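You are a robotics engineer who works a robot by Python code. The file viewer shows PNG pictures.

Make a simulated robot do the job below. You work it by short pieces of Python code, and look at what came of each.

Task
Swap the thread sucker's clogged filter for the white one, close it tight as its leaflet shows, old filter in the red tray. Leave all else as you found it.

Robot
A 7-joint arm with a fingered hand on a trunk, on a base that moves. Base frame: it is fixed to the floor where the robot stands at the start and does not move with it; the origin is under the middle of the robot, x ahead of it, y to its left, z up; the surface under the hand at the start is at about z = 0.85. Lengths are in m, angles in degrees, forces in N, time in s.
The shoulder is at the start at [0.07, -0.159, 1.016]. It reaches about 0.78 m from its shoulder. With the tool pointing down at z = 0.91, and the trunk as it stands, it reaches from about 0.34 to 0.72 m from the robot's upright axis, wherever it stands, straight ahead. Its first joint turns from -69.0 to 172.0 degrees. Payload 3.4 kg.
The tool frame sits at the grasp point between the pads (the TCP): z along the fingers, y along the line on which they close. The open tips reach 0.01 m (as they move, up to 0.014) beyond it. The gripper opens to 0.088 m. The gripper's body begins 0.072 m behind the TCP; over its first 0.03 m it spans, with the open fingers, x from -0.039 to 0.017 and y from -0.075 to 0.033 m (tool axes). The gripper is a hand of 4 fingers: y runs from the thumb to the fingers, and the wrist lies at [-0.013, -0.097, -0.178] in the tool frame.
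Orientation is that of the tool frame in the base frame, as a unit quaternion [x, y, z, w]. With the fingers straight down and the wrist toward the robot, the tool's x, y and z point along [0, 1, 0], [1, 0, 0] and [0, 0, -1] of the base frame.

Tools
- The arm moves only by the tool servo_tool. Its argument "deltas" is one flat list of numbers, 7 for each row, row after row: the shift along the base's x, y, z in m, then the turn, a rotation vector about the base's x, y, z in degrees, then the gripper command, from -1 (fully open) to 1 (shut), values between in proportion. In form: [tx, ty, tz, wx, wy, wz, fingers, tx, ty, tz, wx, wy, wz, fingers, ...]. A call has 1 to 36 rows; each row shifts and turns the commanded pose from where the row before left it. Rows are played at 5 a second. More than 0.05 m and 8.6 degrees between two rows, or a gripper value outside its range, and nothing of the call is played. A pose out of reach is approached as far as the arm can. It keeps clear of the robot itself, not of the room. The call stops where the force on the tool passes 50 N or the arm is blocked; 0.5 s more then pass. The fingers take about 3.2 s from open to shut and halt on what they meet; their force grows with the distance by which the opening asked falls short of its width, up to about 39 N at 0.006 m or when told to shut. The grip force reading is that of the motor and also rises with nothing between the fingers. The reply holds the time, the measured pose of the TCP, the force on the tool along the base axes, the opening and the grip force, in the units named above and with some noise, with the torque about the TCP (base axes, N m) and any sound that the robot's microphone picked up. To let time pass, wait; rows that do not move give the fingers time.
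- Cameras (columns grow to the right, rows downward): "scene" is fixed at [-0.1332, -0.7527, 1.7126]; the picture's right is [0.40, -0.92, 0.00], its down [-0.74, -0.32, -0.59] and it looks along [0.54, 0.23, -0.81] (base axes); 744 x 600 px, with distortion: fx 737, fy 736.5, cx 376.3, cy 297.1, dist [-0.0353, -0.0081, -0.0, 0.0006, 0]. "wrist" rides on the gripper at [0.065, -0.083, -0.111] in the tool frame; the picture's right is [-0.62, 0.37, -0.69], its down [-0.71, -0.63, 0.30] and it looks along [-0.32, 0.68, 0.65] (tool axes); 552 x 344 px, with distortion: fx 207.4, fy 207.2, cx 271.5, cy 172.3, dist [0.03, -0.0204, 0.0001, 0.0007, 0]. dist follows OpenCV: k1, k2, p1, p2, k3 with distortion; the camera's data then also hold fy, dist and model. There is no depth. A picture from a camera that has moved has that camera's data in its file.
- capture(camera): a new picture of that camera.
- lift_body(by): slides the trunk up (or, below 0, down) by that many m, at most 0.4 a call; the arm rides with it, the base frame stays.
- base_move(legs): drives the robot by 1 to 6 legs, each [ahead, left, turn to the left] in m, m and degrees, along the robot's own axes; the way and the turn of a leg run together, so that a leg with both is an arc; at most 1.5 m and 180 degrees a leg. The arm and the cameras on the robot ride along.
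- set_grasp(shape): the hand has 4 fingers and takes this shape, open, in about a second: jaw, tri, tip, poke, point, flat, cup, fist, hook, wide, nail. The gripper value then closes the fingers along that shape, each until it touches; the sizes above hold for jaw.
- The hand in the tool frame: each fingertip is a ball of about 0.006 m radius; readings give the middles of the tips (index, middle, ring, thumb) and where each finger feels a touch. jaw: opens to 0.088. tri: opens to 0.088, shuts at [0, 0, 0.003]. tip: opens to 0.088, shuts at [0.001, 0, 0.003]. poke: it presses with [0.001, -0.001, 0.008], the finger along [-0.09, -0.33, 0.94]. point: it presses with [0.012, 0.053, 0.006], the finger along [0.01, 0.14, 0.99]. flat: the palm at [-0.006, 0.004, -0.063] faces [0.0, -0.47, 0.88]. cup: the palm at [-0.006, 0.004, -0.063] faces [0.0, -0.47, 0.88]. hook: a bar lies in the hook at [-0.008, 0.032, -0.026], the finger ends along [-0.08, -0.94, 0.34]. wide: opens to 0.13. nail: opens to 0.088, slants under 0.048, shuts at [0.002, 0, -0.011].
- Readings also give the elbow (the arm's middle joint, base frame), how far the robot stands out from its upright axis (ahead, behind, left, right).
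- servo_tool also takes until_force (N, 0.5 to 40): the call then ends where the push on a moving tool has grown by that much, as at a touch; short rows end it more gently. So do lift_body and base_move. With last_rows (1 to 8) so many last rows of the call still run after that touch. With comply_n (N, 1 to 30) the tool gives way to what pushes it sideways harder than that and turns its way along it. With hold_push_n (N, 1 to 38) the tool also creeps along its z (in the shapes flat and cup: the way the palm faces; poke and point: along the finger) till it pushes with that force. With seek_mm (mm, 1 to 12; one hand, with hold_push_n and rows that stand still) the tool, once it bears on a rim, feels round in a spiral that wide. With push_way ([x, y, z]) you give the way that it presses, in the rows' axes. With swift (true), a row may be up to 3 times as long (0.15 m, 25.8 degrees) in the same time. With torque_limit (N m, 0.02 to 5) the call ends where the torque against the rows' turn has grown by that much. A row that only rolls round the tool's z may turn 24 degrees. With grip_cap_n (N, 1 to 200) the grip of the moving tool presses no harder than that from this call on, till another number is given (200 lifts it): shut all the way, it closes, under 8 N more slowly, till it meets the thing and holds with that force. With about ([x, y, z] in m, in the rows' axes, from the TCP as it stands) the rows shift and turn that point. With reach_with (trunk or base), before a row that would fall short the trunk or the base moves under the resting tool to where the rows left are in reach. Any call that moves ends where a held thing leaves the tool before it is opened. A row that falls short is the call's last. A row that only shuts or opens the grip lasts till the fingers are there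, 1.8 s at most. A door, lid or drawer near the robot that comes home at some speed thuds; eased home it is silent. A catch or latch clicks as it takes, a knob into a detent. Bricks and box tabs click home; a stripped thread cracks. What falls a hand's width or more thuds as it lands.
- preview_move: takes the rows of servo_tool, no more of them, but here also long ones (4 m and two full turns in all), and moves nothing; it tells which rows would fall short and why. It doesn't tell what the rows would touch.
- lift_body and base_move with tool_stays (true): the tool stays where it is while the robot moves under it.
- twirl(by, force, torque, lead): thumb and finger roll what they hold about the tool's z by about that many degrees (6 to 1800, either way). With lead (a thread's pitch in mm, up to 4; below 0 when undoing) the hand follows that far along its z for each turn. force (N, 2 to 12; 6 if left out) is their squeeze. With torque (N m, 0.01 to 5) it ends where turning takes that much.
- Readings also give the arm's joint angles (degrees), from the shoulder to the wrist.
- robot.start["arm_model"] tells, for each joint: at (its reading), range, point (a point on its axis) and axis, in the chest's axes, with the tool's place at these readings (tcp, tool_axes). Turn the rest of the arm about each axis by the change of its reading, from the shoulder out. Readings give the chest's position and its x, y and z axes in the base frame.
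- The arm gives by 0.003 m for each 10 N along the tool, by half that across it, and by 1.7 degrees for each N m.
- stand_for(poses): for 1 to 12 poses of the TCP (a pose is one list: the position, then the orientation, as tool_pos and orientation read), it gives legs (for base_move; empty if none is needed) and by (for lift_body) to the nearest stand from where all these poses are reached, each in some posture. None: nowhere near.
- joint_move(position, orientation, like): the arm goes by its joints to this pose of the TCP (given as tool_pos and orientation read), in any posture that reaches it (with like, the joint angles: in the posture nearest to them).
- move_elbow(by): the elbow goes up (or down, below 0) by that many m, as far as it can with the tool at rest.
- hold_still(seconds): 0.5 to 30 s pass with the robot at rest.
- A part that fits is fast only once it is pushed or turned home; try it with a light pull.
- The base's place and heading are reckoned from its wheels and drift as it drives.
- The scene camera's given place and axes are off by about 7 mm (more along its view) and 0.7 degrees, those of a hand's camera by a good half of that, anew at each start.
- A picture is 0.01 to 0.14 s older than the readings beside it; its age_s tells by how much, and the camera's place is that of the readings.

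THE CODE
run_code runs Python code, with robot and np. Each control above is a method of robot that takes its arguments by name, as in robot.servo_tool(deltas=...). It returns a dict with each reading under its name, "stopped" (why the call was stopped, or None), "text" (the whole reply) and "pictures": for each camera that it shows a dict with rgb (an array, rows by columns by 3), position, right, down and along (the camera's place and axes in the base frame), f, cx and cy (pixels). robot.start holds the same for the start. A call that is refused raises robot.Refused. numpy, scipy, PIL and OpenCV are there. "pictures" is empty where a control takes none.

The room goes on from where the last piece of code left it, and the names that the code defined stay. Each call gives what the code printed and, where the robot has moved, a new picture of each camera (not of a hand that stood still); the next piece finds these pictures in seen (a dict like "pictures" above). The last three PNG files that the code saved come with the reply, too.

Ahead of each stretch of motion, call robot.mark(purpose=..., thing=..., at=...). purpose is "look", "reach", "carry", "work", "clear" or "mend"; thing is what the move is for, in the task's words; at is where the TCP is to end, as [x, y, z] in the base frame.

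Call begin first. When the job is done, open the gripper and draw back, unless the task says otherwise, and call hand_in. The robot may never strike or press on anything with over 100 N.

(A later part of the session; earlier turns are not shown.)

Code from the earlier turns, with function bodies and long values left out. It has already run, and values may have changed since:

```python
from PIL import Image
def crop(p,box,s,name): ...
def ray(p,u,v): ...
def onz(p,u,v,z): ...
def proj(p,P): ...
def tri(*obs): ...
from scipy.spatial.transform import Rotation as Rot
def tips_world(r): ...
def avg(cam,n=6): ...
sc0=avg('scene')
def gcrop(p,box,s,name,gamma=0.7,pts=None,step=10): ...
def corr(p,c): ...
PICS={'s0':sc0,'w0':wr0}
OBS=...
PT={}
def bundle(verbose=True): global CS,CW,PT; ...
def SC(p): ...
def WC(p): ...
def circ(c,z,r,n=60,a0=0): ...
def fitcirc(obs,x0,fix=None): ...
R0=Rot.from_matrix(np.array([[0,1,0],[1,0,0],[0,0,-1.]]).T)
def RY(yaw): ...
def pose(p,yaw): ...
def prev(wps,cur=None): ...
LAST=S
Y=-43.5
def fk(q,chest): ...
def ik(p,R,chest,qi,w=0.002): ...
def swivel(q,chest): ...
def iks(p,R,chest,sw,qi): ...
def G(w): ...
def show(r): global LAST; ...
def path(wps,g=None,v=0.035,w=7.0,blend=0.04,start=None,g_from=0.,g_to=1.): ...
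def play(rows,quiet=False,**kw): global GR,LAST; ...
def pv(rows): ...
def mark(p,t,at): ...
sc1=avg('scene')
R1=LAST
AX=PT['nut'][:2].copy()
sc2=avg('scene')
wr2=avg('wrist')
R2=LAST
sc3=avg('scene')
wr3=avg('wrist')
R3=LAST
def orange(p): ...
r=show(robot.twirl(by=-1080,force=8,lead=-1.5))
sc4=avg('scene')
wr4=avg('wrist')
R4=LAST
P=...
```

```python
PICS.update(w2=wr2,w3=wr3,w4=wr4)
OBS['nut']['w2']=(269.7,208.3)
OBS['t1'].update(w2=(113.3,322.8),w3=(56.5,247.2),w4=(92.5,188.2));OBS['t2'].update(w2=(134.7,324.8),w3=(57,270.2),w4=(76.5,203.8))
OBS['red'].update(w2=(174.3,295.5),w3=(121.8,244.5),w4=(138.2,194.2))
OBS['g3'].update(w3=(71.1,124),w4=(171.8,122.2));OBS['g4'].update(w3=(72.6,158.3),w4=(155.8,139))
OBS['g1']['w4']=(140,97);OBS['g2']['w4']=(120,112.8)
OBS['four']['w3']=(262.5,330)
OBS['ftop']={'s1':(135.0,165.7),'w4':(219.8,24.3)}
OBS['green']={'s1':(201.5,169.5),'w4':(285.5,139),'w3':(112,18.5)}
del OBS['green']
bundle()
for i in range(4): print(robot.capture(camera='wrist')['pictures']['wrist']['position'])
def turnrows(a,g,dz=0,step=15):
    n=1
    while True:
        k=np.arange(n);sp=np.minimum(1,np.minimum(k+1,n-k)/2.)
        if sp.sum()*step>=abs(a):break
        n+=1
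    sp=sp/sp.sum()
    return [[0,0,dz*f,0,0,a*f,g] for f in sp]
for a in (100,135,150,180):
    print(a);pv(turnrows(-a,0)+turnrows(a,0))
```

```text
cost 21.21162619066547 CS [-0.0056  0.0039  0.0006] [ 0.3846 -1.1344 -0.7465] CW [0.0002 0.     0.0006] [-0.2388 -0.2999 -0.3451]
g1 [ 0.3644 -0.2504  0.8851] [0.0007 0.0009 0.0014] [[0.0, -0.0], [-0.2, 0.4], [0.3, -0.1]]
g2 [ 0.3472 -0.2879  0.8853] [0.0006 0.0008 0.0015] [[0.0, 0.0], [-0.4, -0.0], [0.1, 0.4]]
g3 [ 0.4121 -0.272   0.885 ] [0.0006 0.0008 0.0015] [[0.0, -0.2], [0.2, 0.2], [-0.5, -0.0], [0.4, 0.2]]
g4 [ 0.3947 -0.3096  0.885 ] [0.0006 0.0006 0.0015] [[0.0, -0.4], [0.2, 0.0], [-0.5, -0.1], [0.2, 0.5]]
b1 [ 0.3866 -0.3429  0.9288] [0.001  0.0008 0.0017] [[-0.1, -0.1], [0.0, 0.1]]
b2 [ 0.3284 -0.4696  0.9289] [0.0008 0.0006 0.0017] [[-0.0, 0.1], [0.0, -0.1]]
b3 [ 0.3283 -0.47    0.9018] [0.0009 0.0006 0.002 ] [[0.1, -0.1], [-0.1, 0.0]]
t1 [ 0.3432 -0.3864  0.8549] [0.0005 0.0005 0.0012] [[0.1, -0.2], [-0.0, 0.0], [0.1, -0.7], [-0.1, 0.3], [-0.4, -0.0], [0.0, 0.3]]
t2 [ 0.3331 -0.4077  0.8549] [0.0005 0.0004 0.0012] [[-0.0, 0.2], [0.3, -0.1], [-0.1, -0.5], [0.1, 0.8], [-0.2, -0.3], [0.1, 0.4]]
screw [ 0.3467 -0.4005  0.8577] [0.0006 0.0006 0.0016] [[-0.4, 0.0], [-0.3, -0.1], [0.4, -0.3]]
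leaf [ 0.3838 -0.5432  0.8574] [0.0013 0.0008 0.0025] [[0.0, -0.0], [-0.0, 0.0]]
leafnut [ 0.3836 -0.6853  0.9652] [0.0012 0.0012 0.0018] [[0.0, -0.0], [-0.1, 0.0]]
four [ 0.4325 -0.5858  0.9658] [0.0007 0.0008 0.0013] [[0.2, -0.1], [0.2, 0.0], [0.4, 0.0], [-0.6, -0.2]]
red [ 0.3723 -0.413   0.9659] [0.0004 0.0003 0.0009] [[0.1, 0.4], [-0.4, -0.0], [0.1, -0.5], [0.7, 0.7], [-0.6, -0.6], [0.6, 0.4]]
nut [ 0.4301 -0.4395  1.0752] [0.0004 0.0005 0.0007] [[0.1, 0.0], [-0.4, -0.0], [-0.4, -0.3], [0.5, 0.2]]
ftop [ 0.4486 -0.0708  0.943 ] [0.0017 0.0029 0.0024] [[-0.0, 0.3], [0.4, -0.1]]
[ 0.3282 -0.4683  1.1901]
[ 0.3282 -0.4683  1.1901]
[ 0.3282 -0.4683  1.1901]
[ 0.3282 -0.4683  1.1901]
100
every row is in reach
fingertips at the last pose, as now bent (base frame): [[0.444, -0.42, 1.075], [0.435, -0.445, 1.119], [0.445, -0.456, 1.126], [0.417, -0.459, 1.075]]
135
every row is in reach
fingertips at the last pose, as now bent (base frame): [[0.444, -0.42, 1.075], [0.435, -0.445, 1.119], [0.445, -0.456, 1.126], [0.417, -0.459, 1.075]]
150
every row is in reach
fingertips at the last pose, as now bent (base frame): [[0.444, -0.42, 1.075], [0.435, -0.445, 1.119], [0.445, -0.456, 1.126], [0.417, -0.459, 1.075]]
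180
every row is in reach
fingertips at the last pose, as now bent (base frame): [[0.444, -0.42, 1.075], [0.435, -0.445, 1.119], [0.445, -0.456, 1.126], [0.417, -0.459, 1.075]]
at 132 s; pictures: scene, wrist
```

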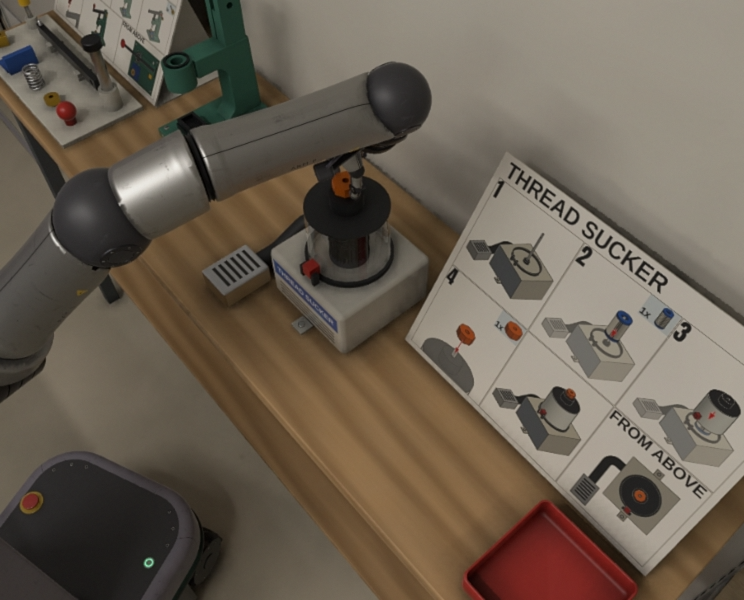

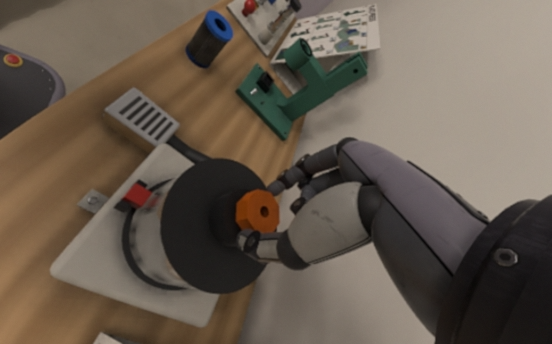

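```python
AX=np.array([0.4304,-0.4395])
CAMT=np.array([0.0651,-0.0835,-0.111])
def tcp(r):
    p=np.array(r['tool_pos'])
    if 'wrist' in r.get('pictures',{}):
        c=r['pictures']['wrist']['position']-Rot.from_quat(r['orientation']).apply(CAMT)
        return c
    return p
def yawof(r): return (Rot.from_quat(r['orientation'])*R0.inv()).as_euler('ZYX',degrees=True)
def brief(r,tag=''):
    print(tag,'t',r['time'],'p',np.array(r['tool_pos']),'c',tcp(r),'ypr',yawof(r).round(1),'F',r.get('mean force',r['force']),'T',r['wrist_torque'],'w',r['width'],'gf',r['finger_force'],r['stopped'] or '',r.get('touch',''),[ (k,r[k]) for k in r if 'sound' in k or 'hear' in k] or '')
def fixrow(target,g,gain=1.):
    R=Rot.from_quat(LAST['orientation']);y=yawof(LAST)[0]
    return list(gain*(np.array(target)-tcp(LAST)))+list(gain*(RY(y)*R.inv()).as_rotvec(degrees=True))+[g]
for r_ in (R1,R2,R3,R4): brief(r_)
GO=G(.046)
NZ=1.078
rows=[fixrow((*AX,NZ-.003),GO)]+turnrows(-132-yawof(LAST)[0],GO)
pv(rows+turnrows(180,1))
```

```text
t 3.9 p [ 0.4319 -0.441   1.1009] c [ 0.4319 -0.441   1.1009] ypr [-43.4   0.2  -0.1] F [0.2, -0.3, 0.1] T [0.0, 0.0, 0.01] w 0.0491 gf 0.0   
 t 7.5 p [ 0.4309 -0.4372  1.0733] c [ 0.4309 -0.4372  1.0733] ypr [-43.4   0.   -0.1] F [-0.01, 0.11, 0.24] T [0.01, 0.02, 0.0] w 0.0292 gf 8.3  [[-0.0001, 0.0195, 0.0025], None, None, [-0.0009, -0.0121, 0.0027]] 
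 t 66.3 p [ 0.4317 -0.4399  1.0763] c [ 0.4317 -0.4399  1.0763] ypr [15.7  0.6 -0.7] F [0.19, -0.04, -0.15] T [0.01, 0.01, 0.02] w 0.0396 gf 0.2   
 t 131.8 p [ 0.4309 -0.4412  1.0789] c [ 0.4309 -0.4412  1.0789] ypr [55.4  0.8 -0.9] F [-0.06, 0.35, -0.35] T [0.01, -0.04, 0.0] w 0.0359 gf 0.1   
every row is in reach
fingertips at the last pose, as now bent (base frame): [[0.446, -0.42, 1.071], [0.434, -0.445, 1.115], [0.442, -0.456, 1.121], [0.414, -0.455, 1.071]]
at 132 s; pictures: scene, wrist
```

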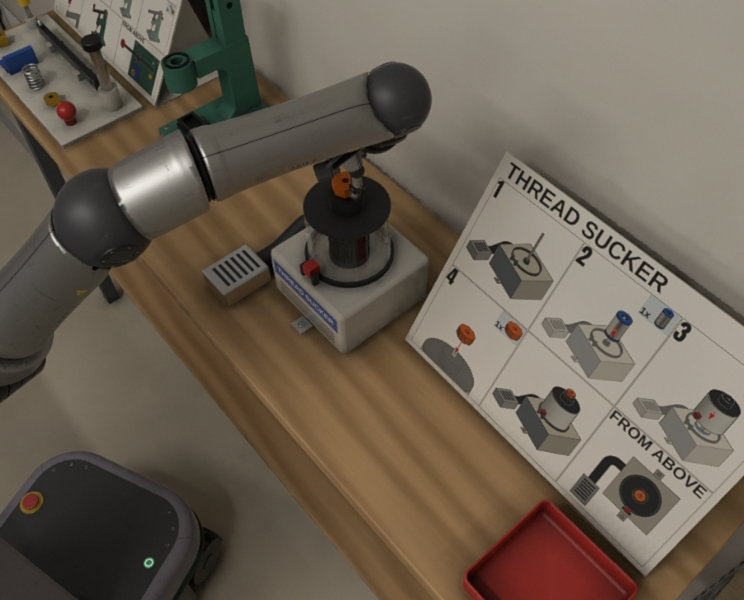

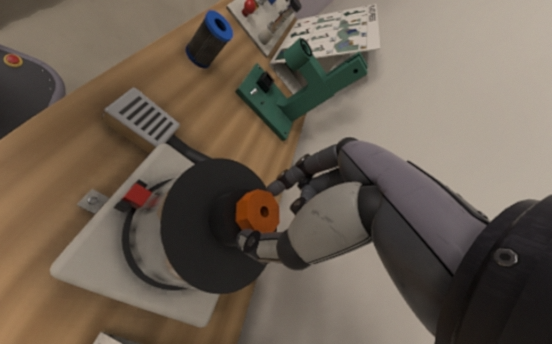

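```python
def tcp(r):
    if 'tcpc' not in r:
        p=robot.capture(camera='wrist')['pictures']['wrist']; r['wp']=p
        r['tcpc']=p['position']-Rot.from_quat(r['orientation']).apply(CAMT)
    return r['tcpc']
print(tcp(LAST))
rows=[fixrow((*AX,NZ-.002),GO)]+turnrows(-132-yawof(LAST)[0],GO)
brief(play(rows,quiet=True),'back')
r=play([fixrow((*AX,NZ-.002),G(.036)),[0]*6+[1]],quiet=True,grip_cap_n=8);brief(r,'shut');Image.fromarray(r['wp']['rgb']).save('a.png')
print(r['joint angles'])
assert .027<r['width']<.036
r=play(turnrows(180,1,dz=.0006),quiet=True);brief(r,'turn');print(r['text'])
```

```text
[ 0.4296 -0.4387  1.0789]
back t 136.2 p [ 0.4314 -0.4404  1.0761] c [ 0.4316 -0.4393  1.0778] ypr [-131.9   -0.1   -0.2] F [-0.3, 0.2, 0.4] T [0.01, -0.02, 0.02] w 0.0438 gf 0.0   
shut t 138.4 p [ 0.4319 -0.4404  1.073 ] c [ 0.4296 -0.4415  1.0745] ypr [-131.8    0.1   -0.1] F [0.9, 1.4, -0.4] T [-0.03, 0.02, 0.01] w 0.027 gf 7.6  [[-0.0005, 0.0151, 0.0031], None, None, [0.0006, -0.0161, 0.0019]] 
[110.3, -8.1, -106.3, 62.9, 44.1, -100.2, 60.3]
Traceback (most recent call last):
  File "code20", line 12, in <module>
    assert .027<r['width']<.036
           ^^^^^^^^^^^^^^^^^^^^
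AssertionError
at 138 s; pictures: scene, wrist, a.png
```

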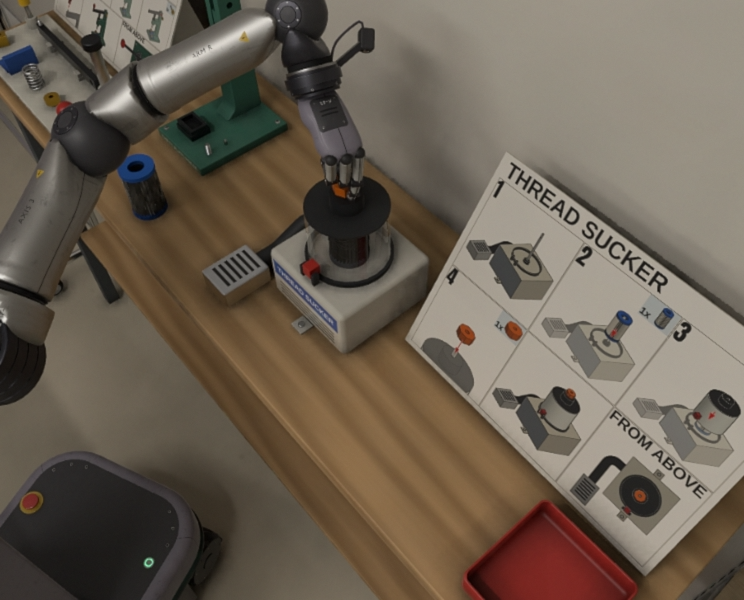

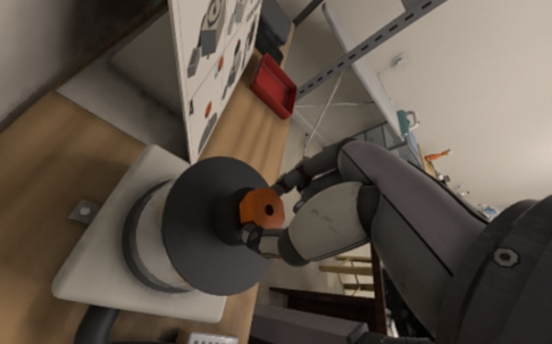

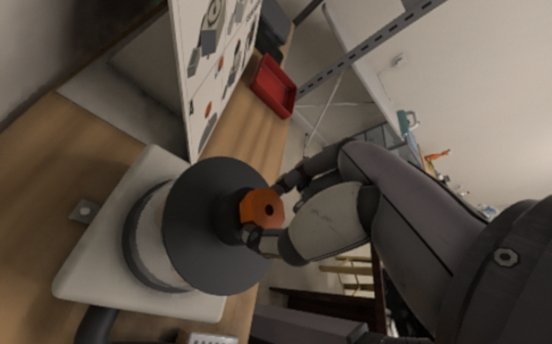

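```python
wr5=avg('wrist')
r=play(turnrows(180,1,dz=.0006),quiet=True);brief(r,'turn');print(r['text'])
sc5=avg('scene')
gcrop(sc5,(315,150,385,220),12,'a.png',pts=proj(SC(sc5),np.vstack([circ(AX,1.0754,.017,8,-21),[[*AX,1.0754]]])),gamma=.6)
gcrop(r['wp'],(200,160,320,280),8,'b.png',pts=proj(WC(r['wp']),np.vstack([circ(AX,1.0786,.017,8,-21),[[*AX,1.0786]]])),gamma=.6)
```

```text
turn t 141.6 p [ 0.429  -0.4407  1.0741] c [ 0.4287 -0.4407  1.0754] ypr [48.2  0.1  0.3] F [1.8, 1.9, -0.1] T [-0.01, -0.05, -0.02] w 0.0245 gf 7.8  [[0.0005, 0.0172, 0.0039], None, None, [-0.001, -0.0143, 0.0027]] 
time: 141.6
tool_pos: [0.429, -0.4407, 1.0741]
orientation: [0.357, 0.934, 0.0, -0.003]
force: [1.8, 1.9, -0.1]
wrist_torque: [-0.01, -0.05, -0.02]
width: 0.0245
finger_force: 7.8
shape: tip
fingertips: [[0.0004, 0.02, 0.0038], [-0.0071, -0.0016, -0.0496], [-0.0214, -0.0047, -0.055], [-0.0015, -0.0193, 0.0032]]
touch: [[0.0005, 0.0172, 0.0039], -, -, [-0.001, -0.0143, 0.0027]]
joint angles: [146.0, 18.0, -62.3, 57.6, 57.4, -102.2, -105.2]
elbow: [0.2258, -0.2661, 1.226]
joints allow a turn about the tool's z of: [200.0, -20.0]
trunk travel left (down, up): [-0.639, 0.201]
robot x, y, heading: [0.0032, -0.0007, 0.0]
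stands out: [0.478, 0.225, 0.226, 0.58]
chest position: [0.0008, -0.0008, 1.0166]
chest axes: [[1.0, 0.0, -0.0009], [0.0, 1.0, 0.0012], [0.0009, -0.0012, 1.0]]
at 142 s; pictures: scene, wrist, a.png, b.png
```

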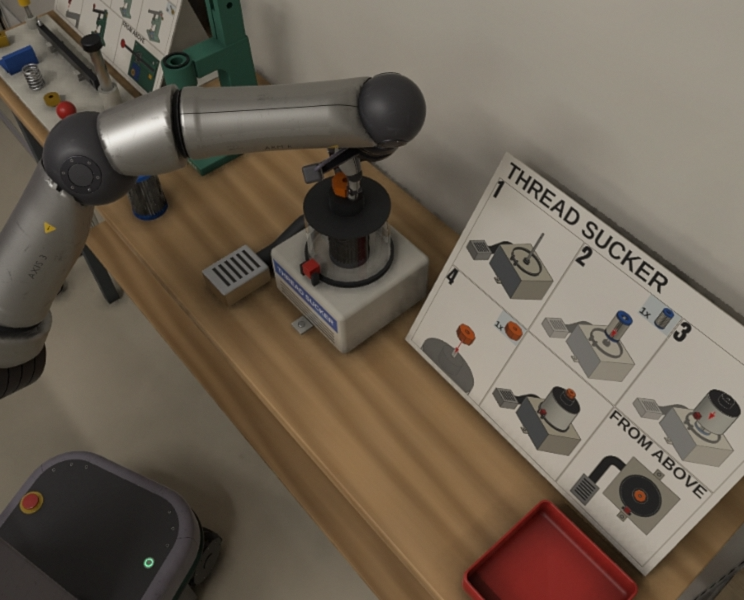

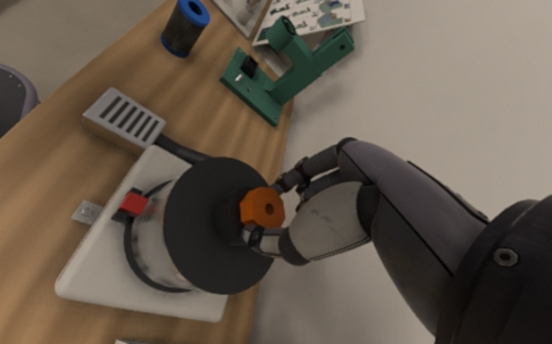

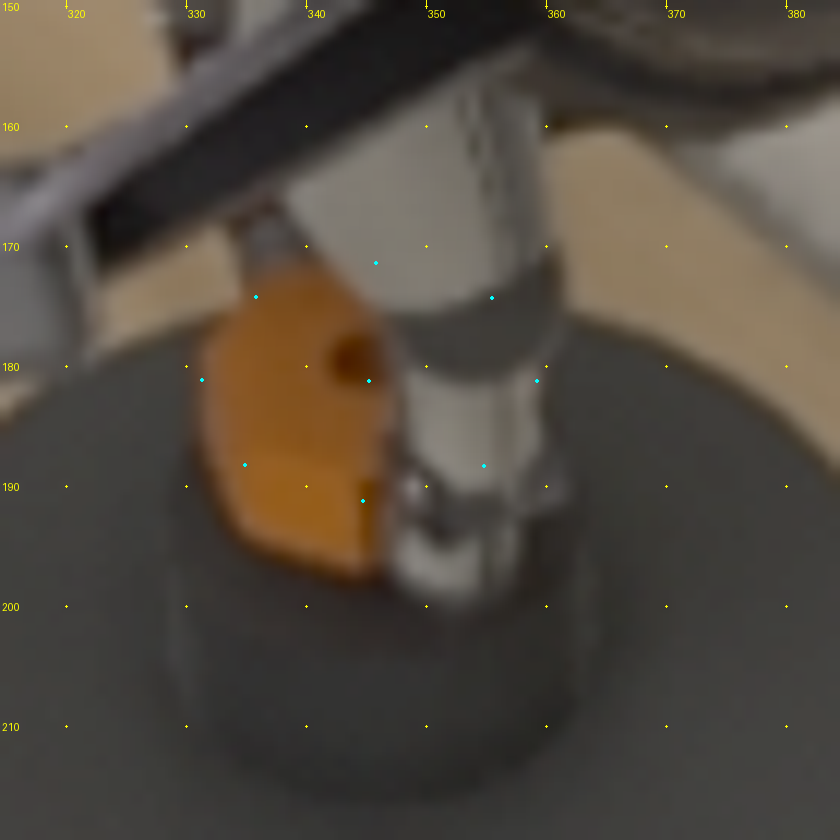

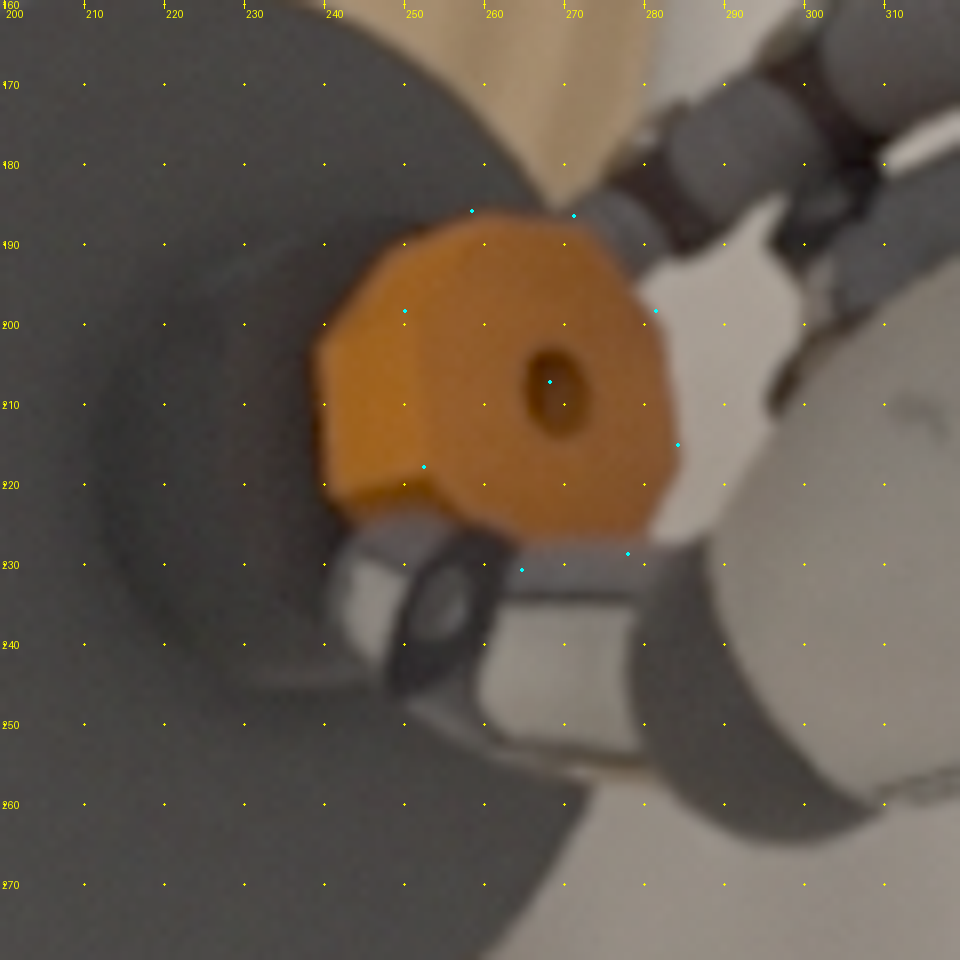

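```python
def nutrise(p):
    def edge(p):
        o=orange(p)[178:204,336:342].mean(1);i=len(o)-1
        while o[i]<30:i-=1
        top=o[i-4:i-2].mean();h=(top+4)/2;i=len(o)-1
        while o[i]<h:i-=1
        return i+(o[i]-h)/(o[i]-o[i+1])
    return (edge(sc1)-edge(p))/.58
print([round(nutrise(p),2) for p in (sc0,sc2,sc4,sc5)])
def est(r): return (tcp(r)+np.array(r['tool_pos']))/2
def undo_stroke(nz,shift=(0,0),pull=.001):
    e=np.array([*AX,nz-.003])-(est(LAST)-[0,0,PULL[0]])
    d=.3*e+[*shift,-PULL[0]]
    rows=[[0]*6+[GO]]+turnrows(-180,GO,step=18)
    rows[1][:3]=list(d)
    r=play(rows+[[0]*6+[1]],quiet=True)
    t=r.get('touch')
    assert not r['stopped'] and t and t[0] and t[3] and t[0][1]-t[3][1]>.028,r['text']
    r=play(turnrows(180,1,dz=.000625+pull,step=18),quiet=True);PULL[0]=pull
    h=nutrise(avg('scene',3));brief(r,'rise %.2f'%h)
    assert not r['stopped']
    return h,r
PULL=[0];H=[nutrise(sc5)]
for i in range(4):
    h,r=undo_stroke(1.0752+H[-1]/1000,shift=(.0002,.0008) if i==0 else (0,0));H.append(h)
    if not .25<H[-1]-H[-2]<1.1: break
```

```text
[np.float64(0.12), np.float64(0.03), np.float64(2.5), np.float64(2.93)]
rise 3.78 t 149.7 p [ 0.4327 -0.439   1.0754] c [ 0.4309 -0.4405  1.0761] ypr [48.8 -0.1  0.1] F [2.5, 1.9, -1.1] T [0.02, -0.02, -0.04] w 0.0241 gf 8.2  [[0.0, 0.0148, 0.0036], None, None, [-0.0002, -0.017, 0.0015]] 
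rise 4.26 t 157.9 p [ 0.4315 -0.4389  1.0763] c [ 0.431  -0.439   1.0764] ypr [48.3  0.2  0.2] F [2.0, 0.0, -0.7] T [0.0, -0.01, -0.04] w 0.0241 gf 8.3  [[0.0006, 0.0162, 0.0034], None, None, [0.0001, -0.0163, 0.0033]] 
rise 4.86 t 166.3 p [ 0.4301 -0.4394  1.0794] c [ 0.429  -0.4394  1.0805] ypr [48.3  0.5  0.1] F [1.4, -0.2, 1.0] T [-0.02, 0.02, 0.03] w 0.025 gf 8.0  [[0.0007, 0.015, 0.0037], None, None, [-0.0034, -0.0157, 0.0024]] 
rise 5.76 t 175.1 p [ 0.4316 -0.4406  1.0787] c [ 0.43   -0.4409  1.0789] ypr [48.2  0.2  0.2] F [0.2, 0.9, 0.1] T [-0.01, -0.01, -0.02] w 0.0268 gf 8.0  [[-0.0007, 0.0153, 0.0026], None, None, [0.0008, -0.0161, 0.0026]]
at 175 s; pictures: scene, wrist
```

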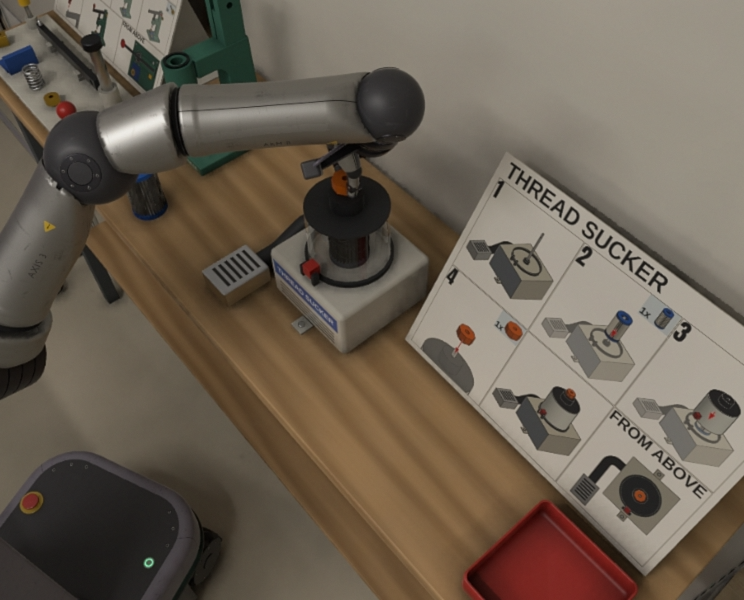

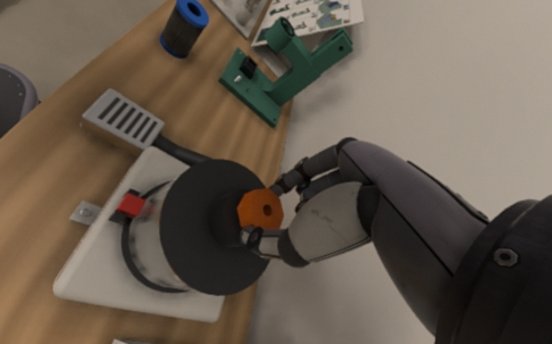

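```python
for i in range(6):
    h,r=undo_stroke(1.0752+H[-1]/1000,pull=.0015);H.append(h)
    if not .25<H[-1]-H[-2]<1.1: break
p=avg('scene');gcrop(p,(315,150,385,220),12,'a.png',gamma=.6)
```

```text
rise 6.28 t 183.2 p [ 0.4309 -0.4383  1.0802] c [ 0.431  -0.4388  1.081 ] ypr [48.3  0.2  0.2] F [2.5, -1.1, -0.7] T [-0.01, -0.01, -0.05] w 0.0246 gf 8.0  [[0.0002, 0.0148, 0.0041], None, None, [0.0003, -0.0169, 0.0029]] 
rise 6.10 t 191.3 p [ 0.4309 -0.4391  1.0789] c [ 0.4302 -0.4402  1.0798] ypr [48.2  0.3  0.1] F [0.5, 0.3, 0.0] T [-0.01, -0.03, 0.0] w 0.0264 gf 8.7  [[-0.0004, 0.0158, 0.0026], None, None, [0.0001, -0.017, 0.0016]]
at 191 s; pictures: scene, wrist, a.png
```

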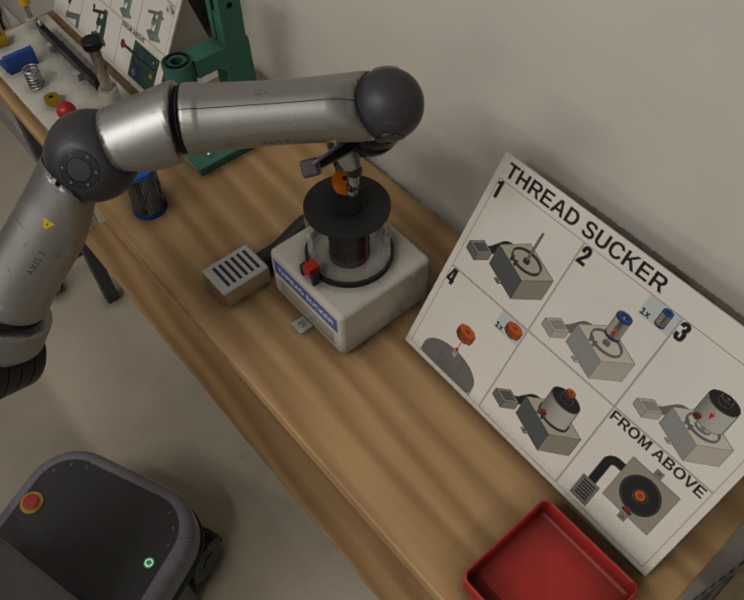

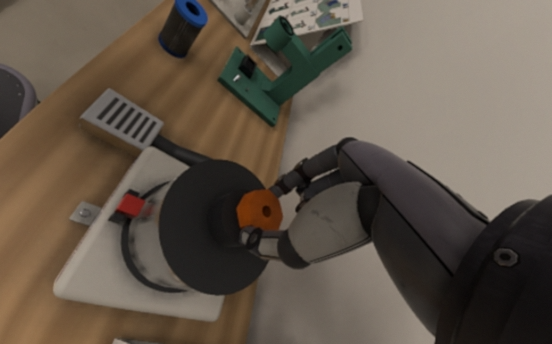

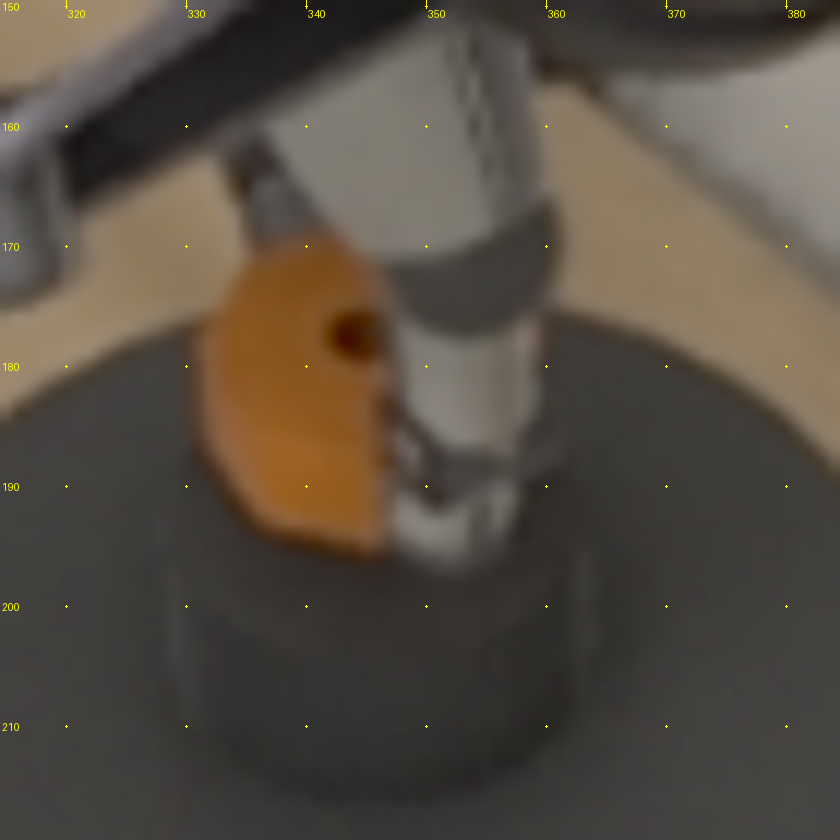

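```python
RN=LAST;wr6=avg('wrist')
r=play([[0,0,.002,0,0,0,1]]*6,quiet=True,until_force=3);brief(r);print(r['text'])
p=avg('scene');gcrop(p,(315,150,385,220),12,'a.png',gamma=.6);print(nutrise(p))
```

```text
t 193.0 p [ 0.4315 -0.4402  1.0912] c [ 0.4308 -0.4398  1.0932] ypr [47.9  0.2  0.3] F [0.6, 0.1, 0.0] T [0.0, 0.05, 0.01] w 0.0259 gf 8.5  [[-0.0013, 0.0139, 0.0036], None, None, [-0.0015, -0.0166, 0.0027]] 
time: 193.0
tool_pos: [0.4315, -0.4402, 1.0912]
orientation: [0.359, 0.933, -0.001, -0.003]
force: [0.6, 0.1, 0.0]
wrist_torque: [0.0, 0.05, 0.01]
width: 0.0259
finger_force: 8.5
shape: tip
fingertips: [[0.0003, 0.0166, 0.0028], [-0.0071, -0.0019, -0.0499], [-0.0205, -0.0033, -0.0545], [-0.0007, -0.0218, 0.0013]]
touch: [[-0.0013, 0.0139, 0.0036], -, -, [-0.0015, -0.0166, 0.0027]]
joint angles: [145.4, 18.0, -64.2, 53.8, 59.5, -105.1, -102.9]
elbow: [0.2271, -0.2699, 1.2234]
joints allow a turn about the tool's z of: [200.0, -20.0]
trunk travel left (down, up): [-0.639, 0.201]
robot x, y, heading: [0.0032, -0.0007, 0.0]
stands out: [0.479, 0.225, 0.227, 0.578]
chest position: [0.0006, -0.0014, 1.016]
chest axes: [[1.0, 0.0, -0.0005], [0.0, 1.0, 0.0017], [0.0005, -0.0017, 1.0]]
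17.407592708281776
at 193 s; pictures: scene, wrist, a.png
```

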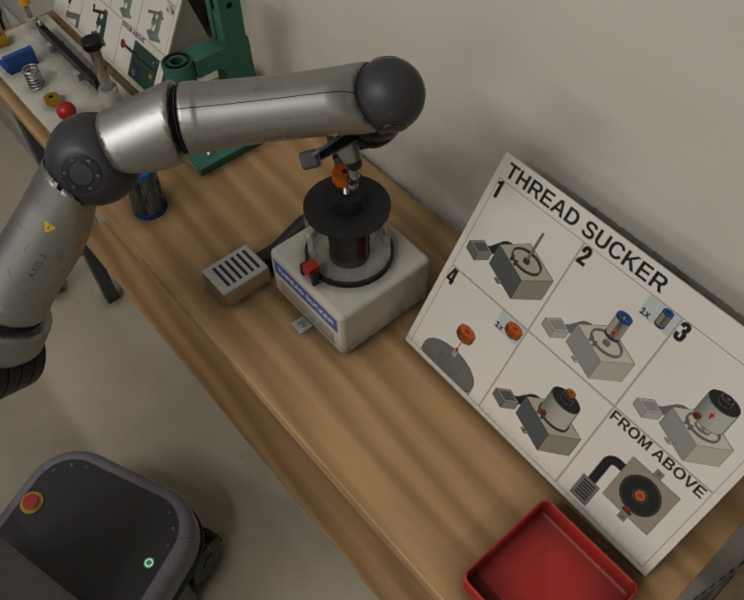

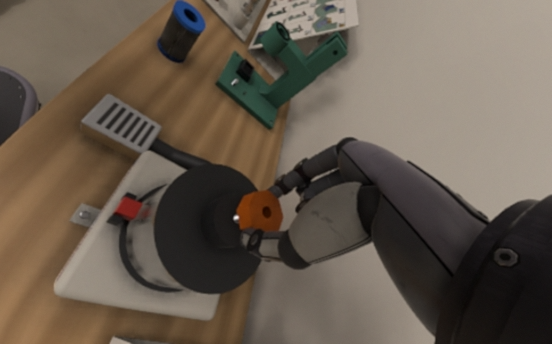

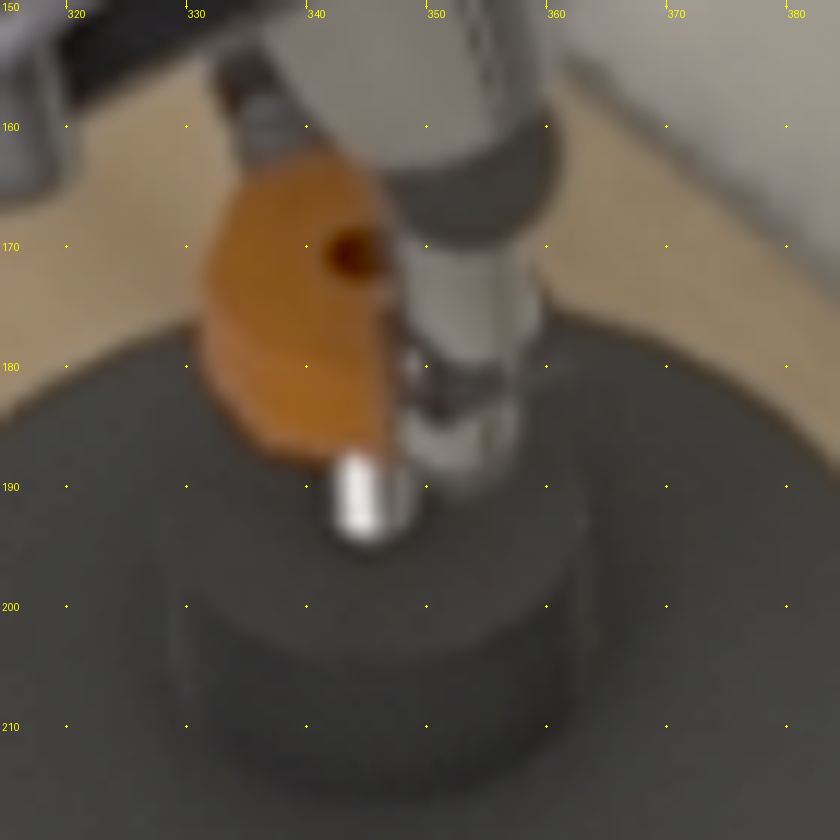

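```python
NP=np.array([.283,-.537])
mark('carry','orange nut of the thread sucker',(*NP,.863))
rows=path([((*AX,1.115),45),((*NP,1.08),-25),((*NP,.875),Y)],blend=[.02,.07],w=7.5)
print(len(rows));t=robot.preview_move(deltas=[float(x) for row in rows+[[0,0,-.02,0,0,0,1]] for x in row])['text'];print(t)
assert t.startswith('every')
r=play(rows,quiet=True);brief(r);print(r['joint angles'])
assert not r['stopped']
r=play([[0,0,-.002,0,0,0,1]]*10,quiet=True,until_force=2);brief(r)
```

```text
17
every row is in reach
fingertips at the last pose, as now bent (base frame): [[0.295, -0.548, 0.853], [0.276, -0.54, 0.906], [0.265, -0.549, 0.911], [0.265, -0.522, 0.854]]
 t 196.8 p [ 0.2845 -0.5358  0.8747] c [ 0.2828 -0.5378  0.875 ] ypr [-43.3   0.1   0.2] F [-0.7, 0.1, 0.4] T [0.02, -0.01, 0.0] w 0.0262 gf 8.4  [[0.0, 0.0141, 0.0028], None, None, [0.0003, -0.0175, 0.0024]] 
[140.5, 11.1, -74.7, 117.0, 97.0, -44.2, -96.7]
 t 198.9 p [ 0.2822 -0.5378  0.8651] c [ 0.2816 -0.5361  0.8652] ypr [-43.3   0.1   0.2] F [0.1, -0.5, 0.3] T [0.03, -0.01, 0.02] w 0.0262 gf 8.2 stopped in row 8: the force on the tool changed by as much as was asked; the commanded pose now lies on the row's line, as far along as the tool got [[0.0002, 0.0137, 0.0027], None, None, [-0.0001, -0.0188, 0.0021]]
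at 199 s; pictures: scene, wrist
```

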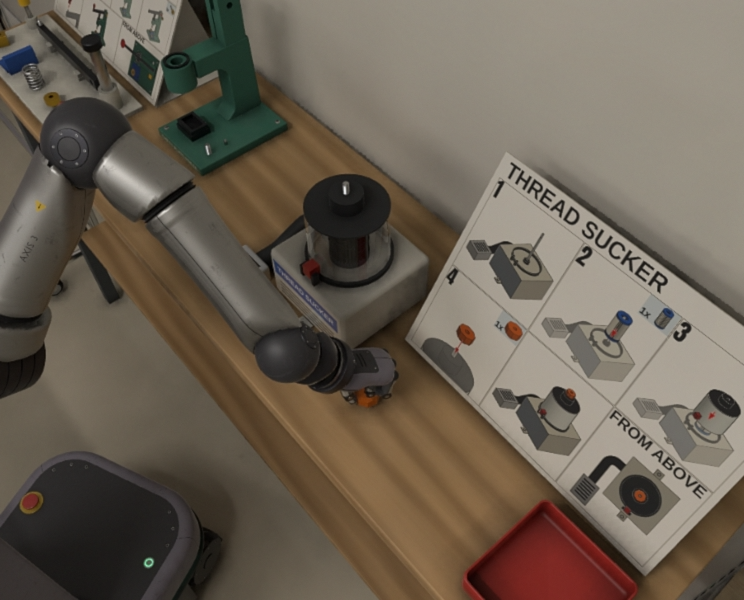

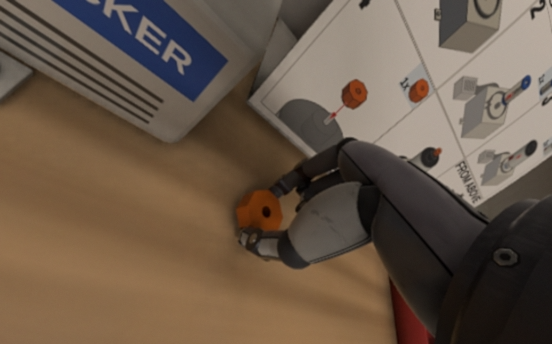

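```python
wr7=avg('wrist');RNUT=LAST;gcrop(wr7,(240,0,552,220),4,'c.png',step=100,gamma=.9)
mark('clear','orange nut of the thread sucker',(*NP,.95))
r=play([[0]*6+[G(.05)]],quiet=True)
wr8=avg('wrist');RNUT2=LAST
mark('reach','cover of the thread sucker',(*AX,1.053))
YC=-43.5
GC=np.array([*AX,0])+RY(YC).apply([.002,0,0])
rows=path([((*NP,1.08),Y),((*GC[:2],1.125),YC),((*GC[:2],1.095),YC)],g=G(.062),blend=[.09,.03],g_from=.3)
r=play(rows,quiet=True);brief(r)
r=show(robot.set_grasp(shape='tri'));GR=-1.
```

```text
t 203.6 p [ 0.4319 -0.4387  1.0963] c [ 0.4322 -0.4392  1.0973] ypr [-43.2   0.1  -0.3] F [0.2, 0.4, 0.6] T [-0.02, -0.01, 0.02] w 0.0623 gf 0.1   
time: 204.5
tool_pos: [0.4318, -0.4388, 1.0965]
orientation: [0.918, 0.397, -0.003, 0.0]
force: [0.2, -1.1, -0.3]
wrist_torque: [0.02, 0.01, 0.01]
width: 0.0856
finger_force: 0.1
shape: tri
fingertips: [[0.0067, 0.0492, 0.0024], [-0.0082, 0.0454, 0.003], [-0.0207, -0.0059, -0.0465], [0.0003, -0.0504, 0.0009]]
joint angles: [134.7, -16.7, -87.4, 91.0, 67.5, -68.2, -36.1]
elbow: [0.2651, -0.1054, 1.2071]
trunk travel left (down, up): [-0.639, 0.201]
robot x, y, heading: [0.0032, -0.0007, 0.0]
stands out: [0.481, 0.225, 0.226, 0.492]
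chest position: [0.0006, -0.0008, 1.016]
chest axes: [[1.0, 0.0, -0.0005], [0.0, 1.0, 0.0011], [0.0005, -0.0011, 1.0]]
yaw,pitch,roll [-43.23   0.14  -0.32]
at 204 s; pictures: scene, wrist, c.png
```

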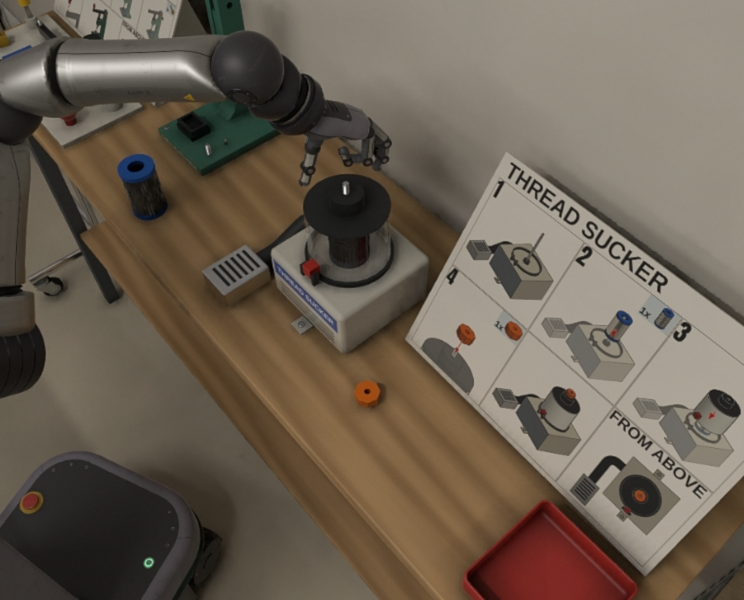

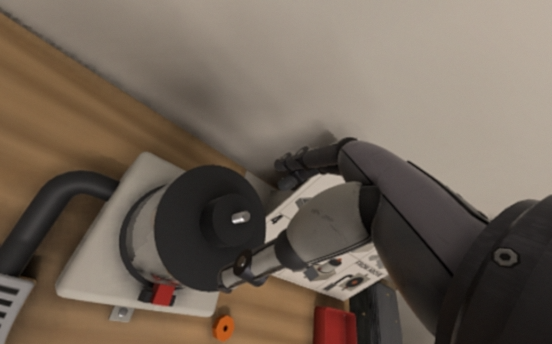

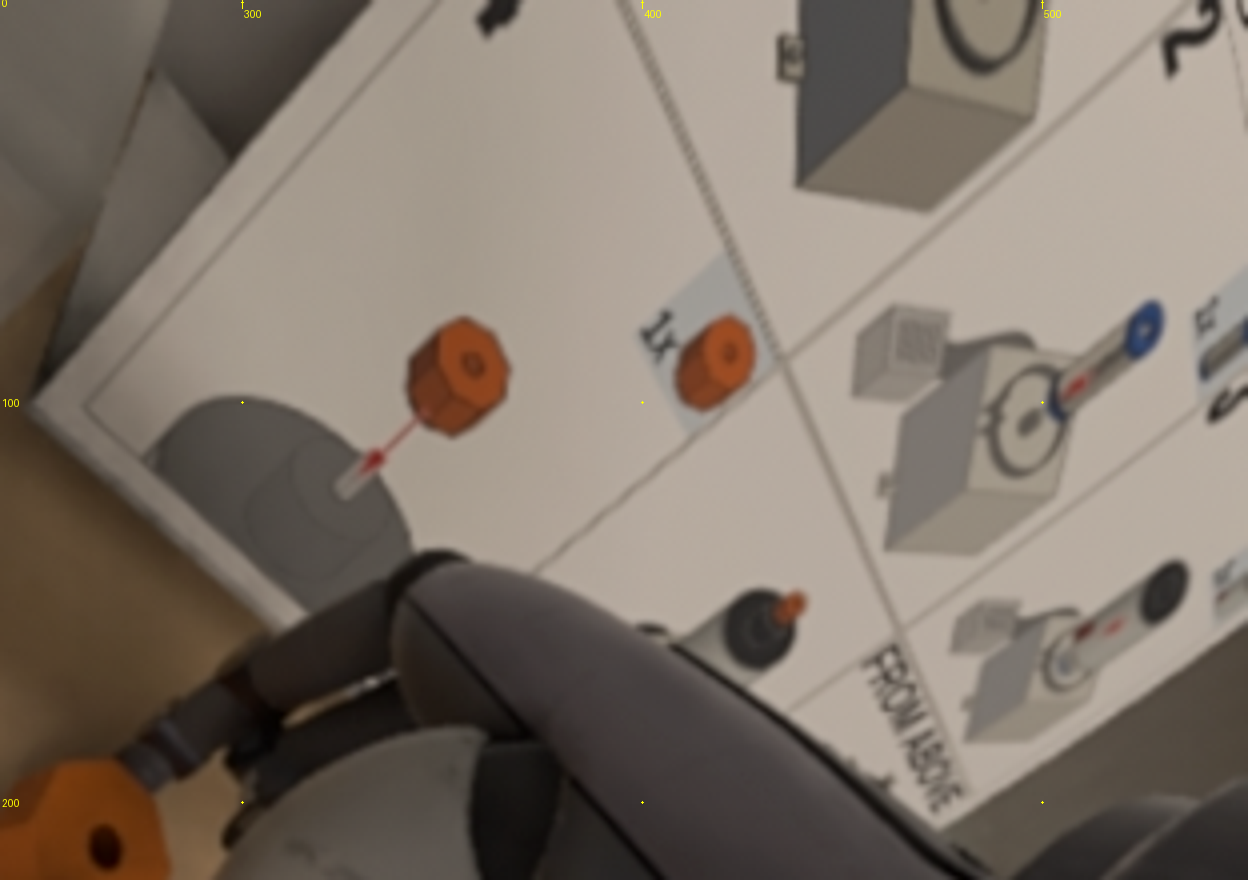

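```python
sc9=avg('scene');wr9=avg('wrist')
def cur():
    return {'tool_pos':est(LAST),'orientation':LAST['orientation']}
GC=np.array([*AX,0])+RY(YC).apply([.0005,0,0])
rows=path([((*GC[:2],1.052),YC)],g=G(.058),v=.02,start=cur())
r=play(rows,quiet=True);brief(r)
r=play([[0]*6+[1]],quiet=True,grip_cap_n=20);brief(r);print(r['fingertips'])
sc10=avg('scene');wr10=avg('wrist');RC=LAST
gcrop(wr10,(100,120,340,335),5,'a.png',gamma=.6)
CP=np.array([.236,-.630])
rows=path([((*GC[:2],1.225),YC),((*CP,1.19),YC),((*CP,.98),YC)],blend=[.03,.08],start=cur());pv(rows)
```

```text
t 206.1 p [ 0.4302 -0.4365  1.049 ] c [ 0.429  -0.4388  1.0512] ypr [-43.7  -0.1   0.3] F [-0.6, 0.2, -0.7] T [0.02, 0.0, -0.03] w 0.0573 gf 0.1   
 t 207.9 p [ 0.4303 -0.4367  1.0487] c [ 0.4291 -0.439   1.0509] ypr [-43.7  -0.1   0.3] F [-0.08, -0.17, -0.19] T [-0.03, 0.0, -0.05] w 0.0361 gf 14.3  [[0.006, 0.0228, 0.0034], [-0.0062, 0.0231, 0.0026], None, [-0.0003, -0.02, 0.0024]] 
[[0.0069, 0.0259, 0.0048], [-0.0072, 0.0254, 0.0025], [-0.0214, -0.0064, -0.0512], [0.0, -0.0225, 0.0022]]
every row is in reach
fingertips at the last pose, as now bent (base frame): [[0.261, -0.642, 0.976], [0.251, -0.652, 0.977], [0.218, -0.64, 1.031], [0.22, -0.613, 0.978]]
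at 208 s; pictures: scene, wrist, a.png
```

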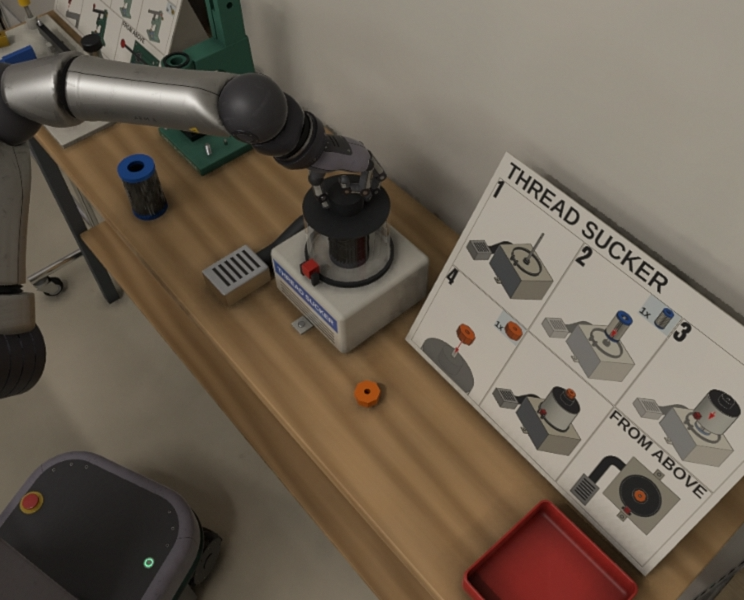

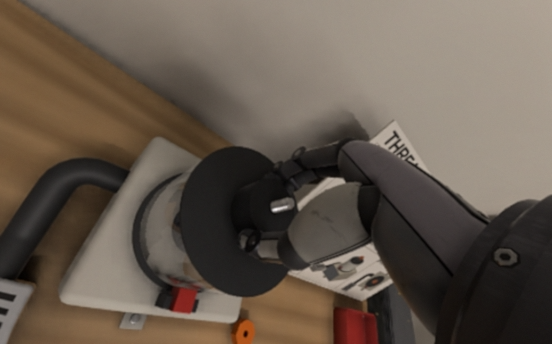

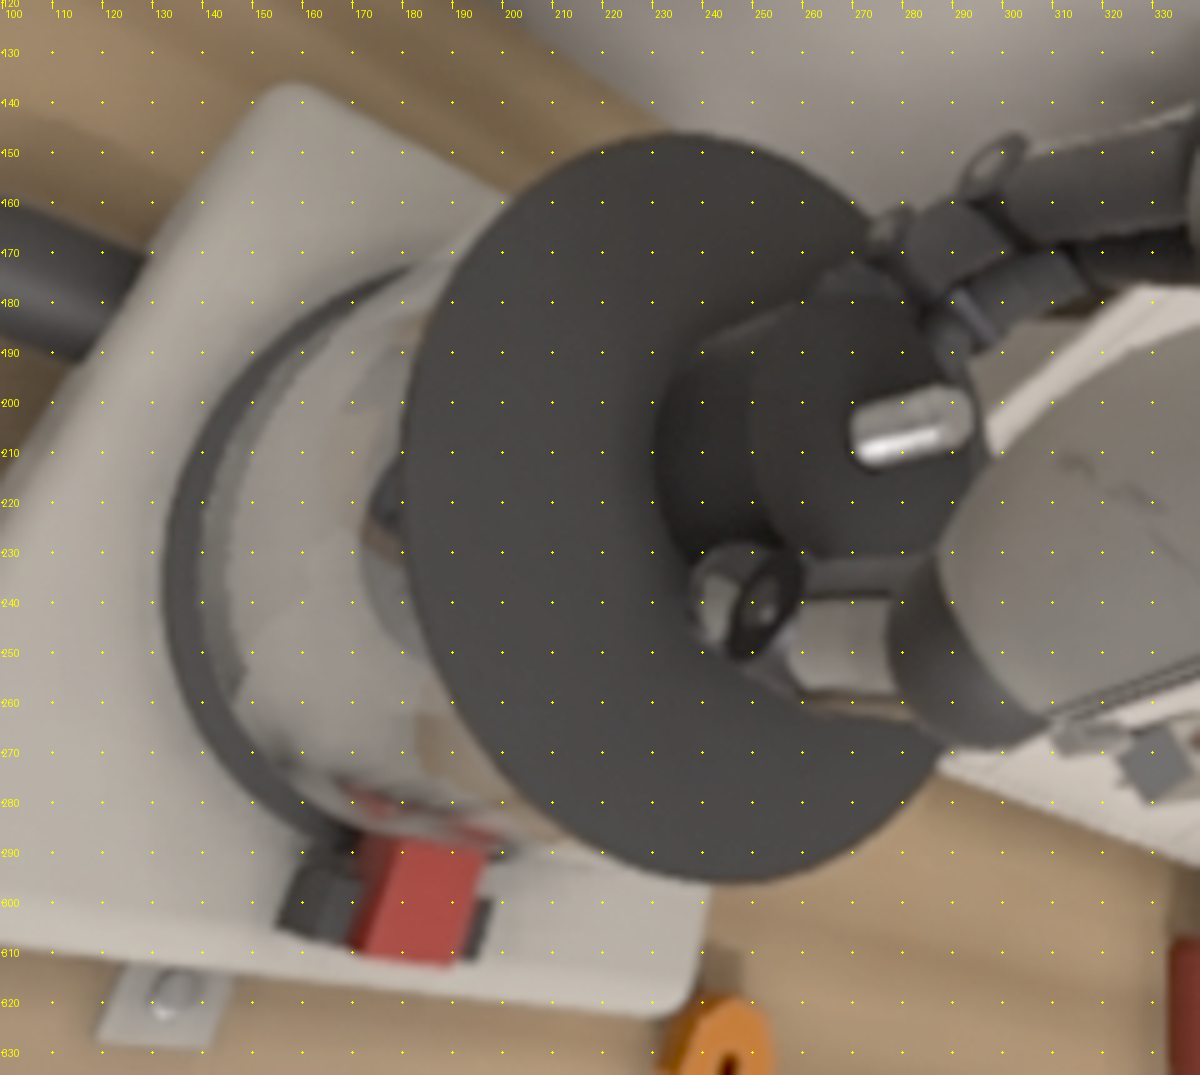

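```python
mark('carry','cover of the thread sucker',(*CP,.962))
r=play([[0,0,.005,0,0,0,1]]*9,quiet=True,until_force=12);brief(r)
assert not r['stopped']
r=play([[0,0,z,0,0,0,1] for z in (.012,.022,.028,.028,.018,.008)],quiet=True);brief(r)
sc11=avg('scene');wr11=avg('wrist');RC2=LAST
gcrop(sc11,(260,40,440,300),4,'a.png',gamma=.6,step=20)
```

```text
t 210.2 p [ 0.4312 -0.4366  1.0941] c [ 0.4312 -0.4373  1.0945] ypr [-43.7   0.    0.3] F [1.1, -0.1, -1.5] T [0.0, 0.04, 0.0] w 0.0349 gf 19.7  [[0.0057, 0.0215, 0.0032], [-0.0056, 0.0233, 0.0038], None, [0.0017, -0.0194, 0.0022]] 
 t 212.1 p [ 0.4305 -0.4368  1.2099] c [ 0.4293 -0.4348  1.2098] ypr [-43.7   0.    0.3] F [0.0, -0.7, -2.0] T [0.05, -0.01, -0.02] w 0.0343 gf 20.3  [[0.007, 0.0217, 0.0032], [-0.0062, 0.0234, 0.0034], None, [0.0008, -0.0208, 0.0022]]
at 212 s; pictures: scene, wrist, a.png
```

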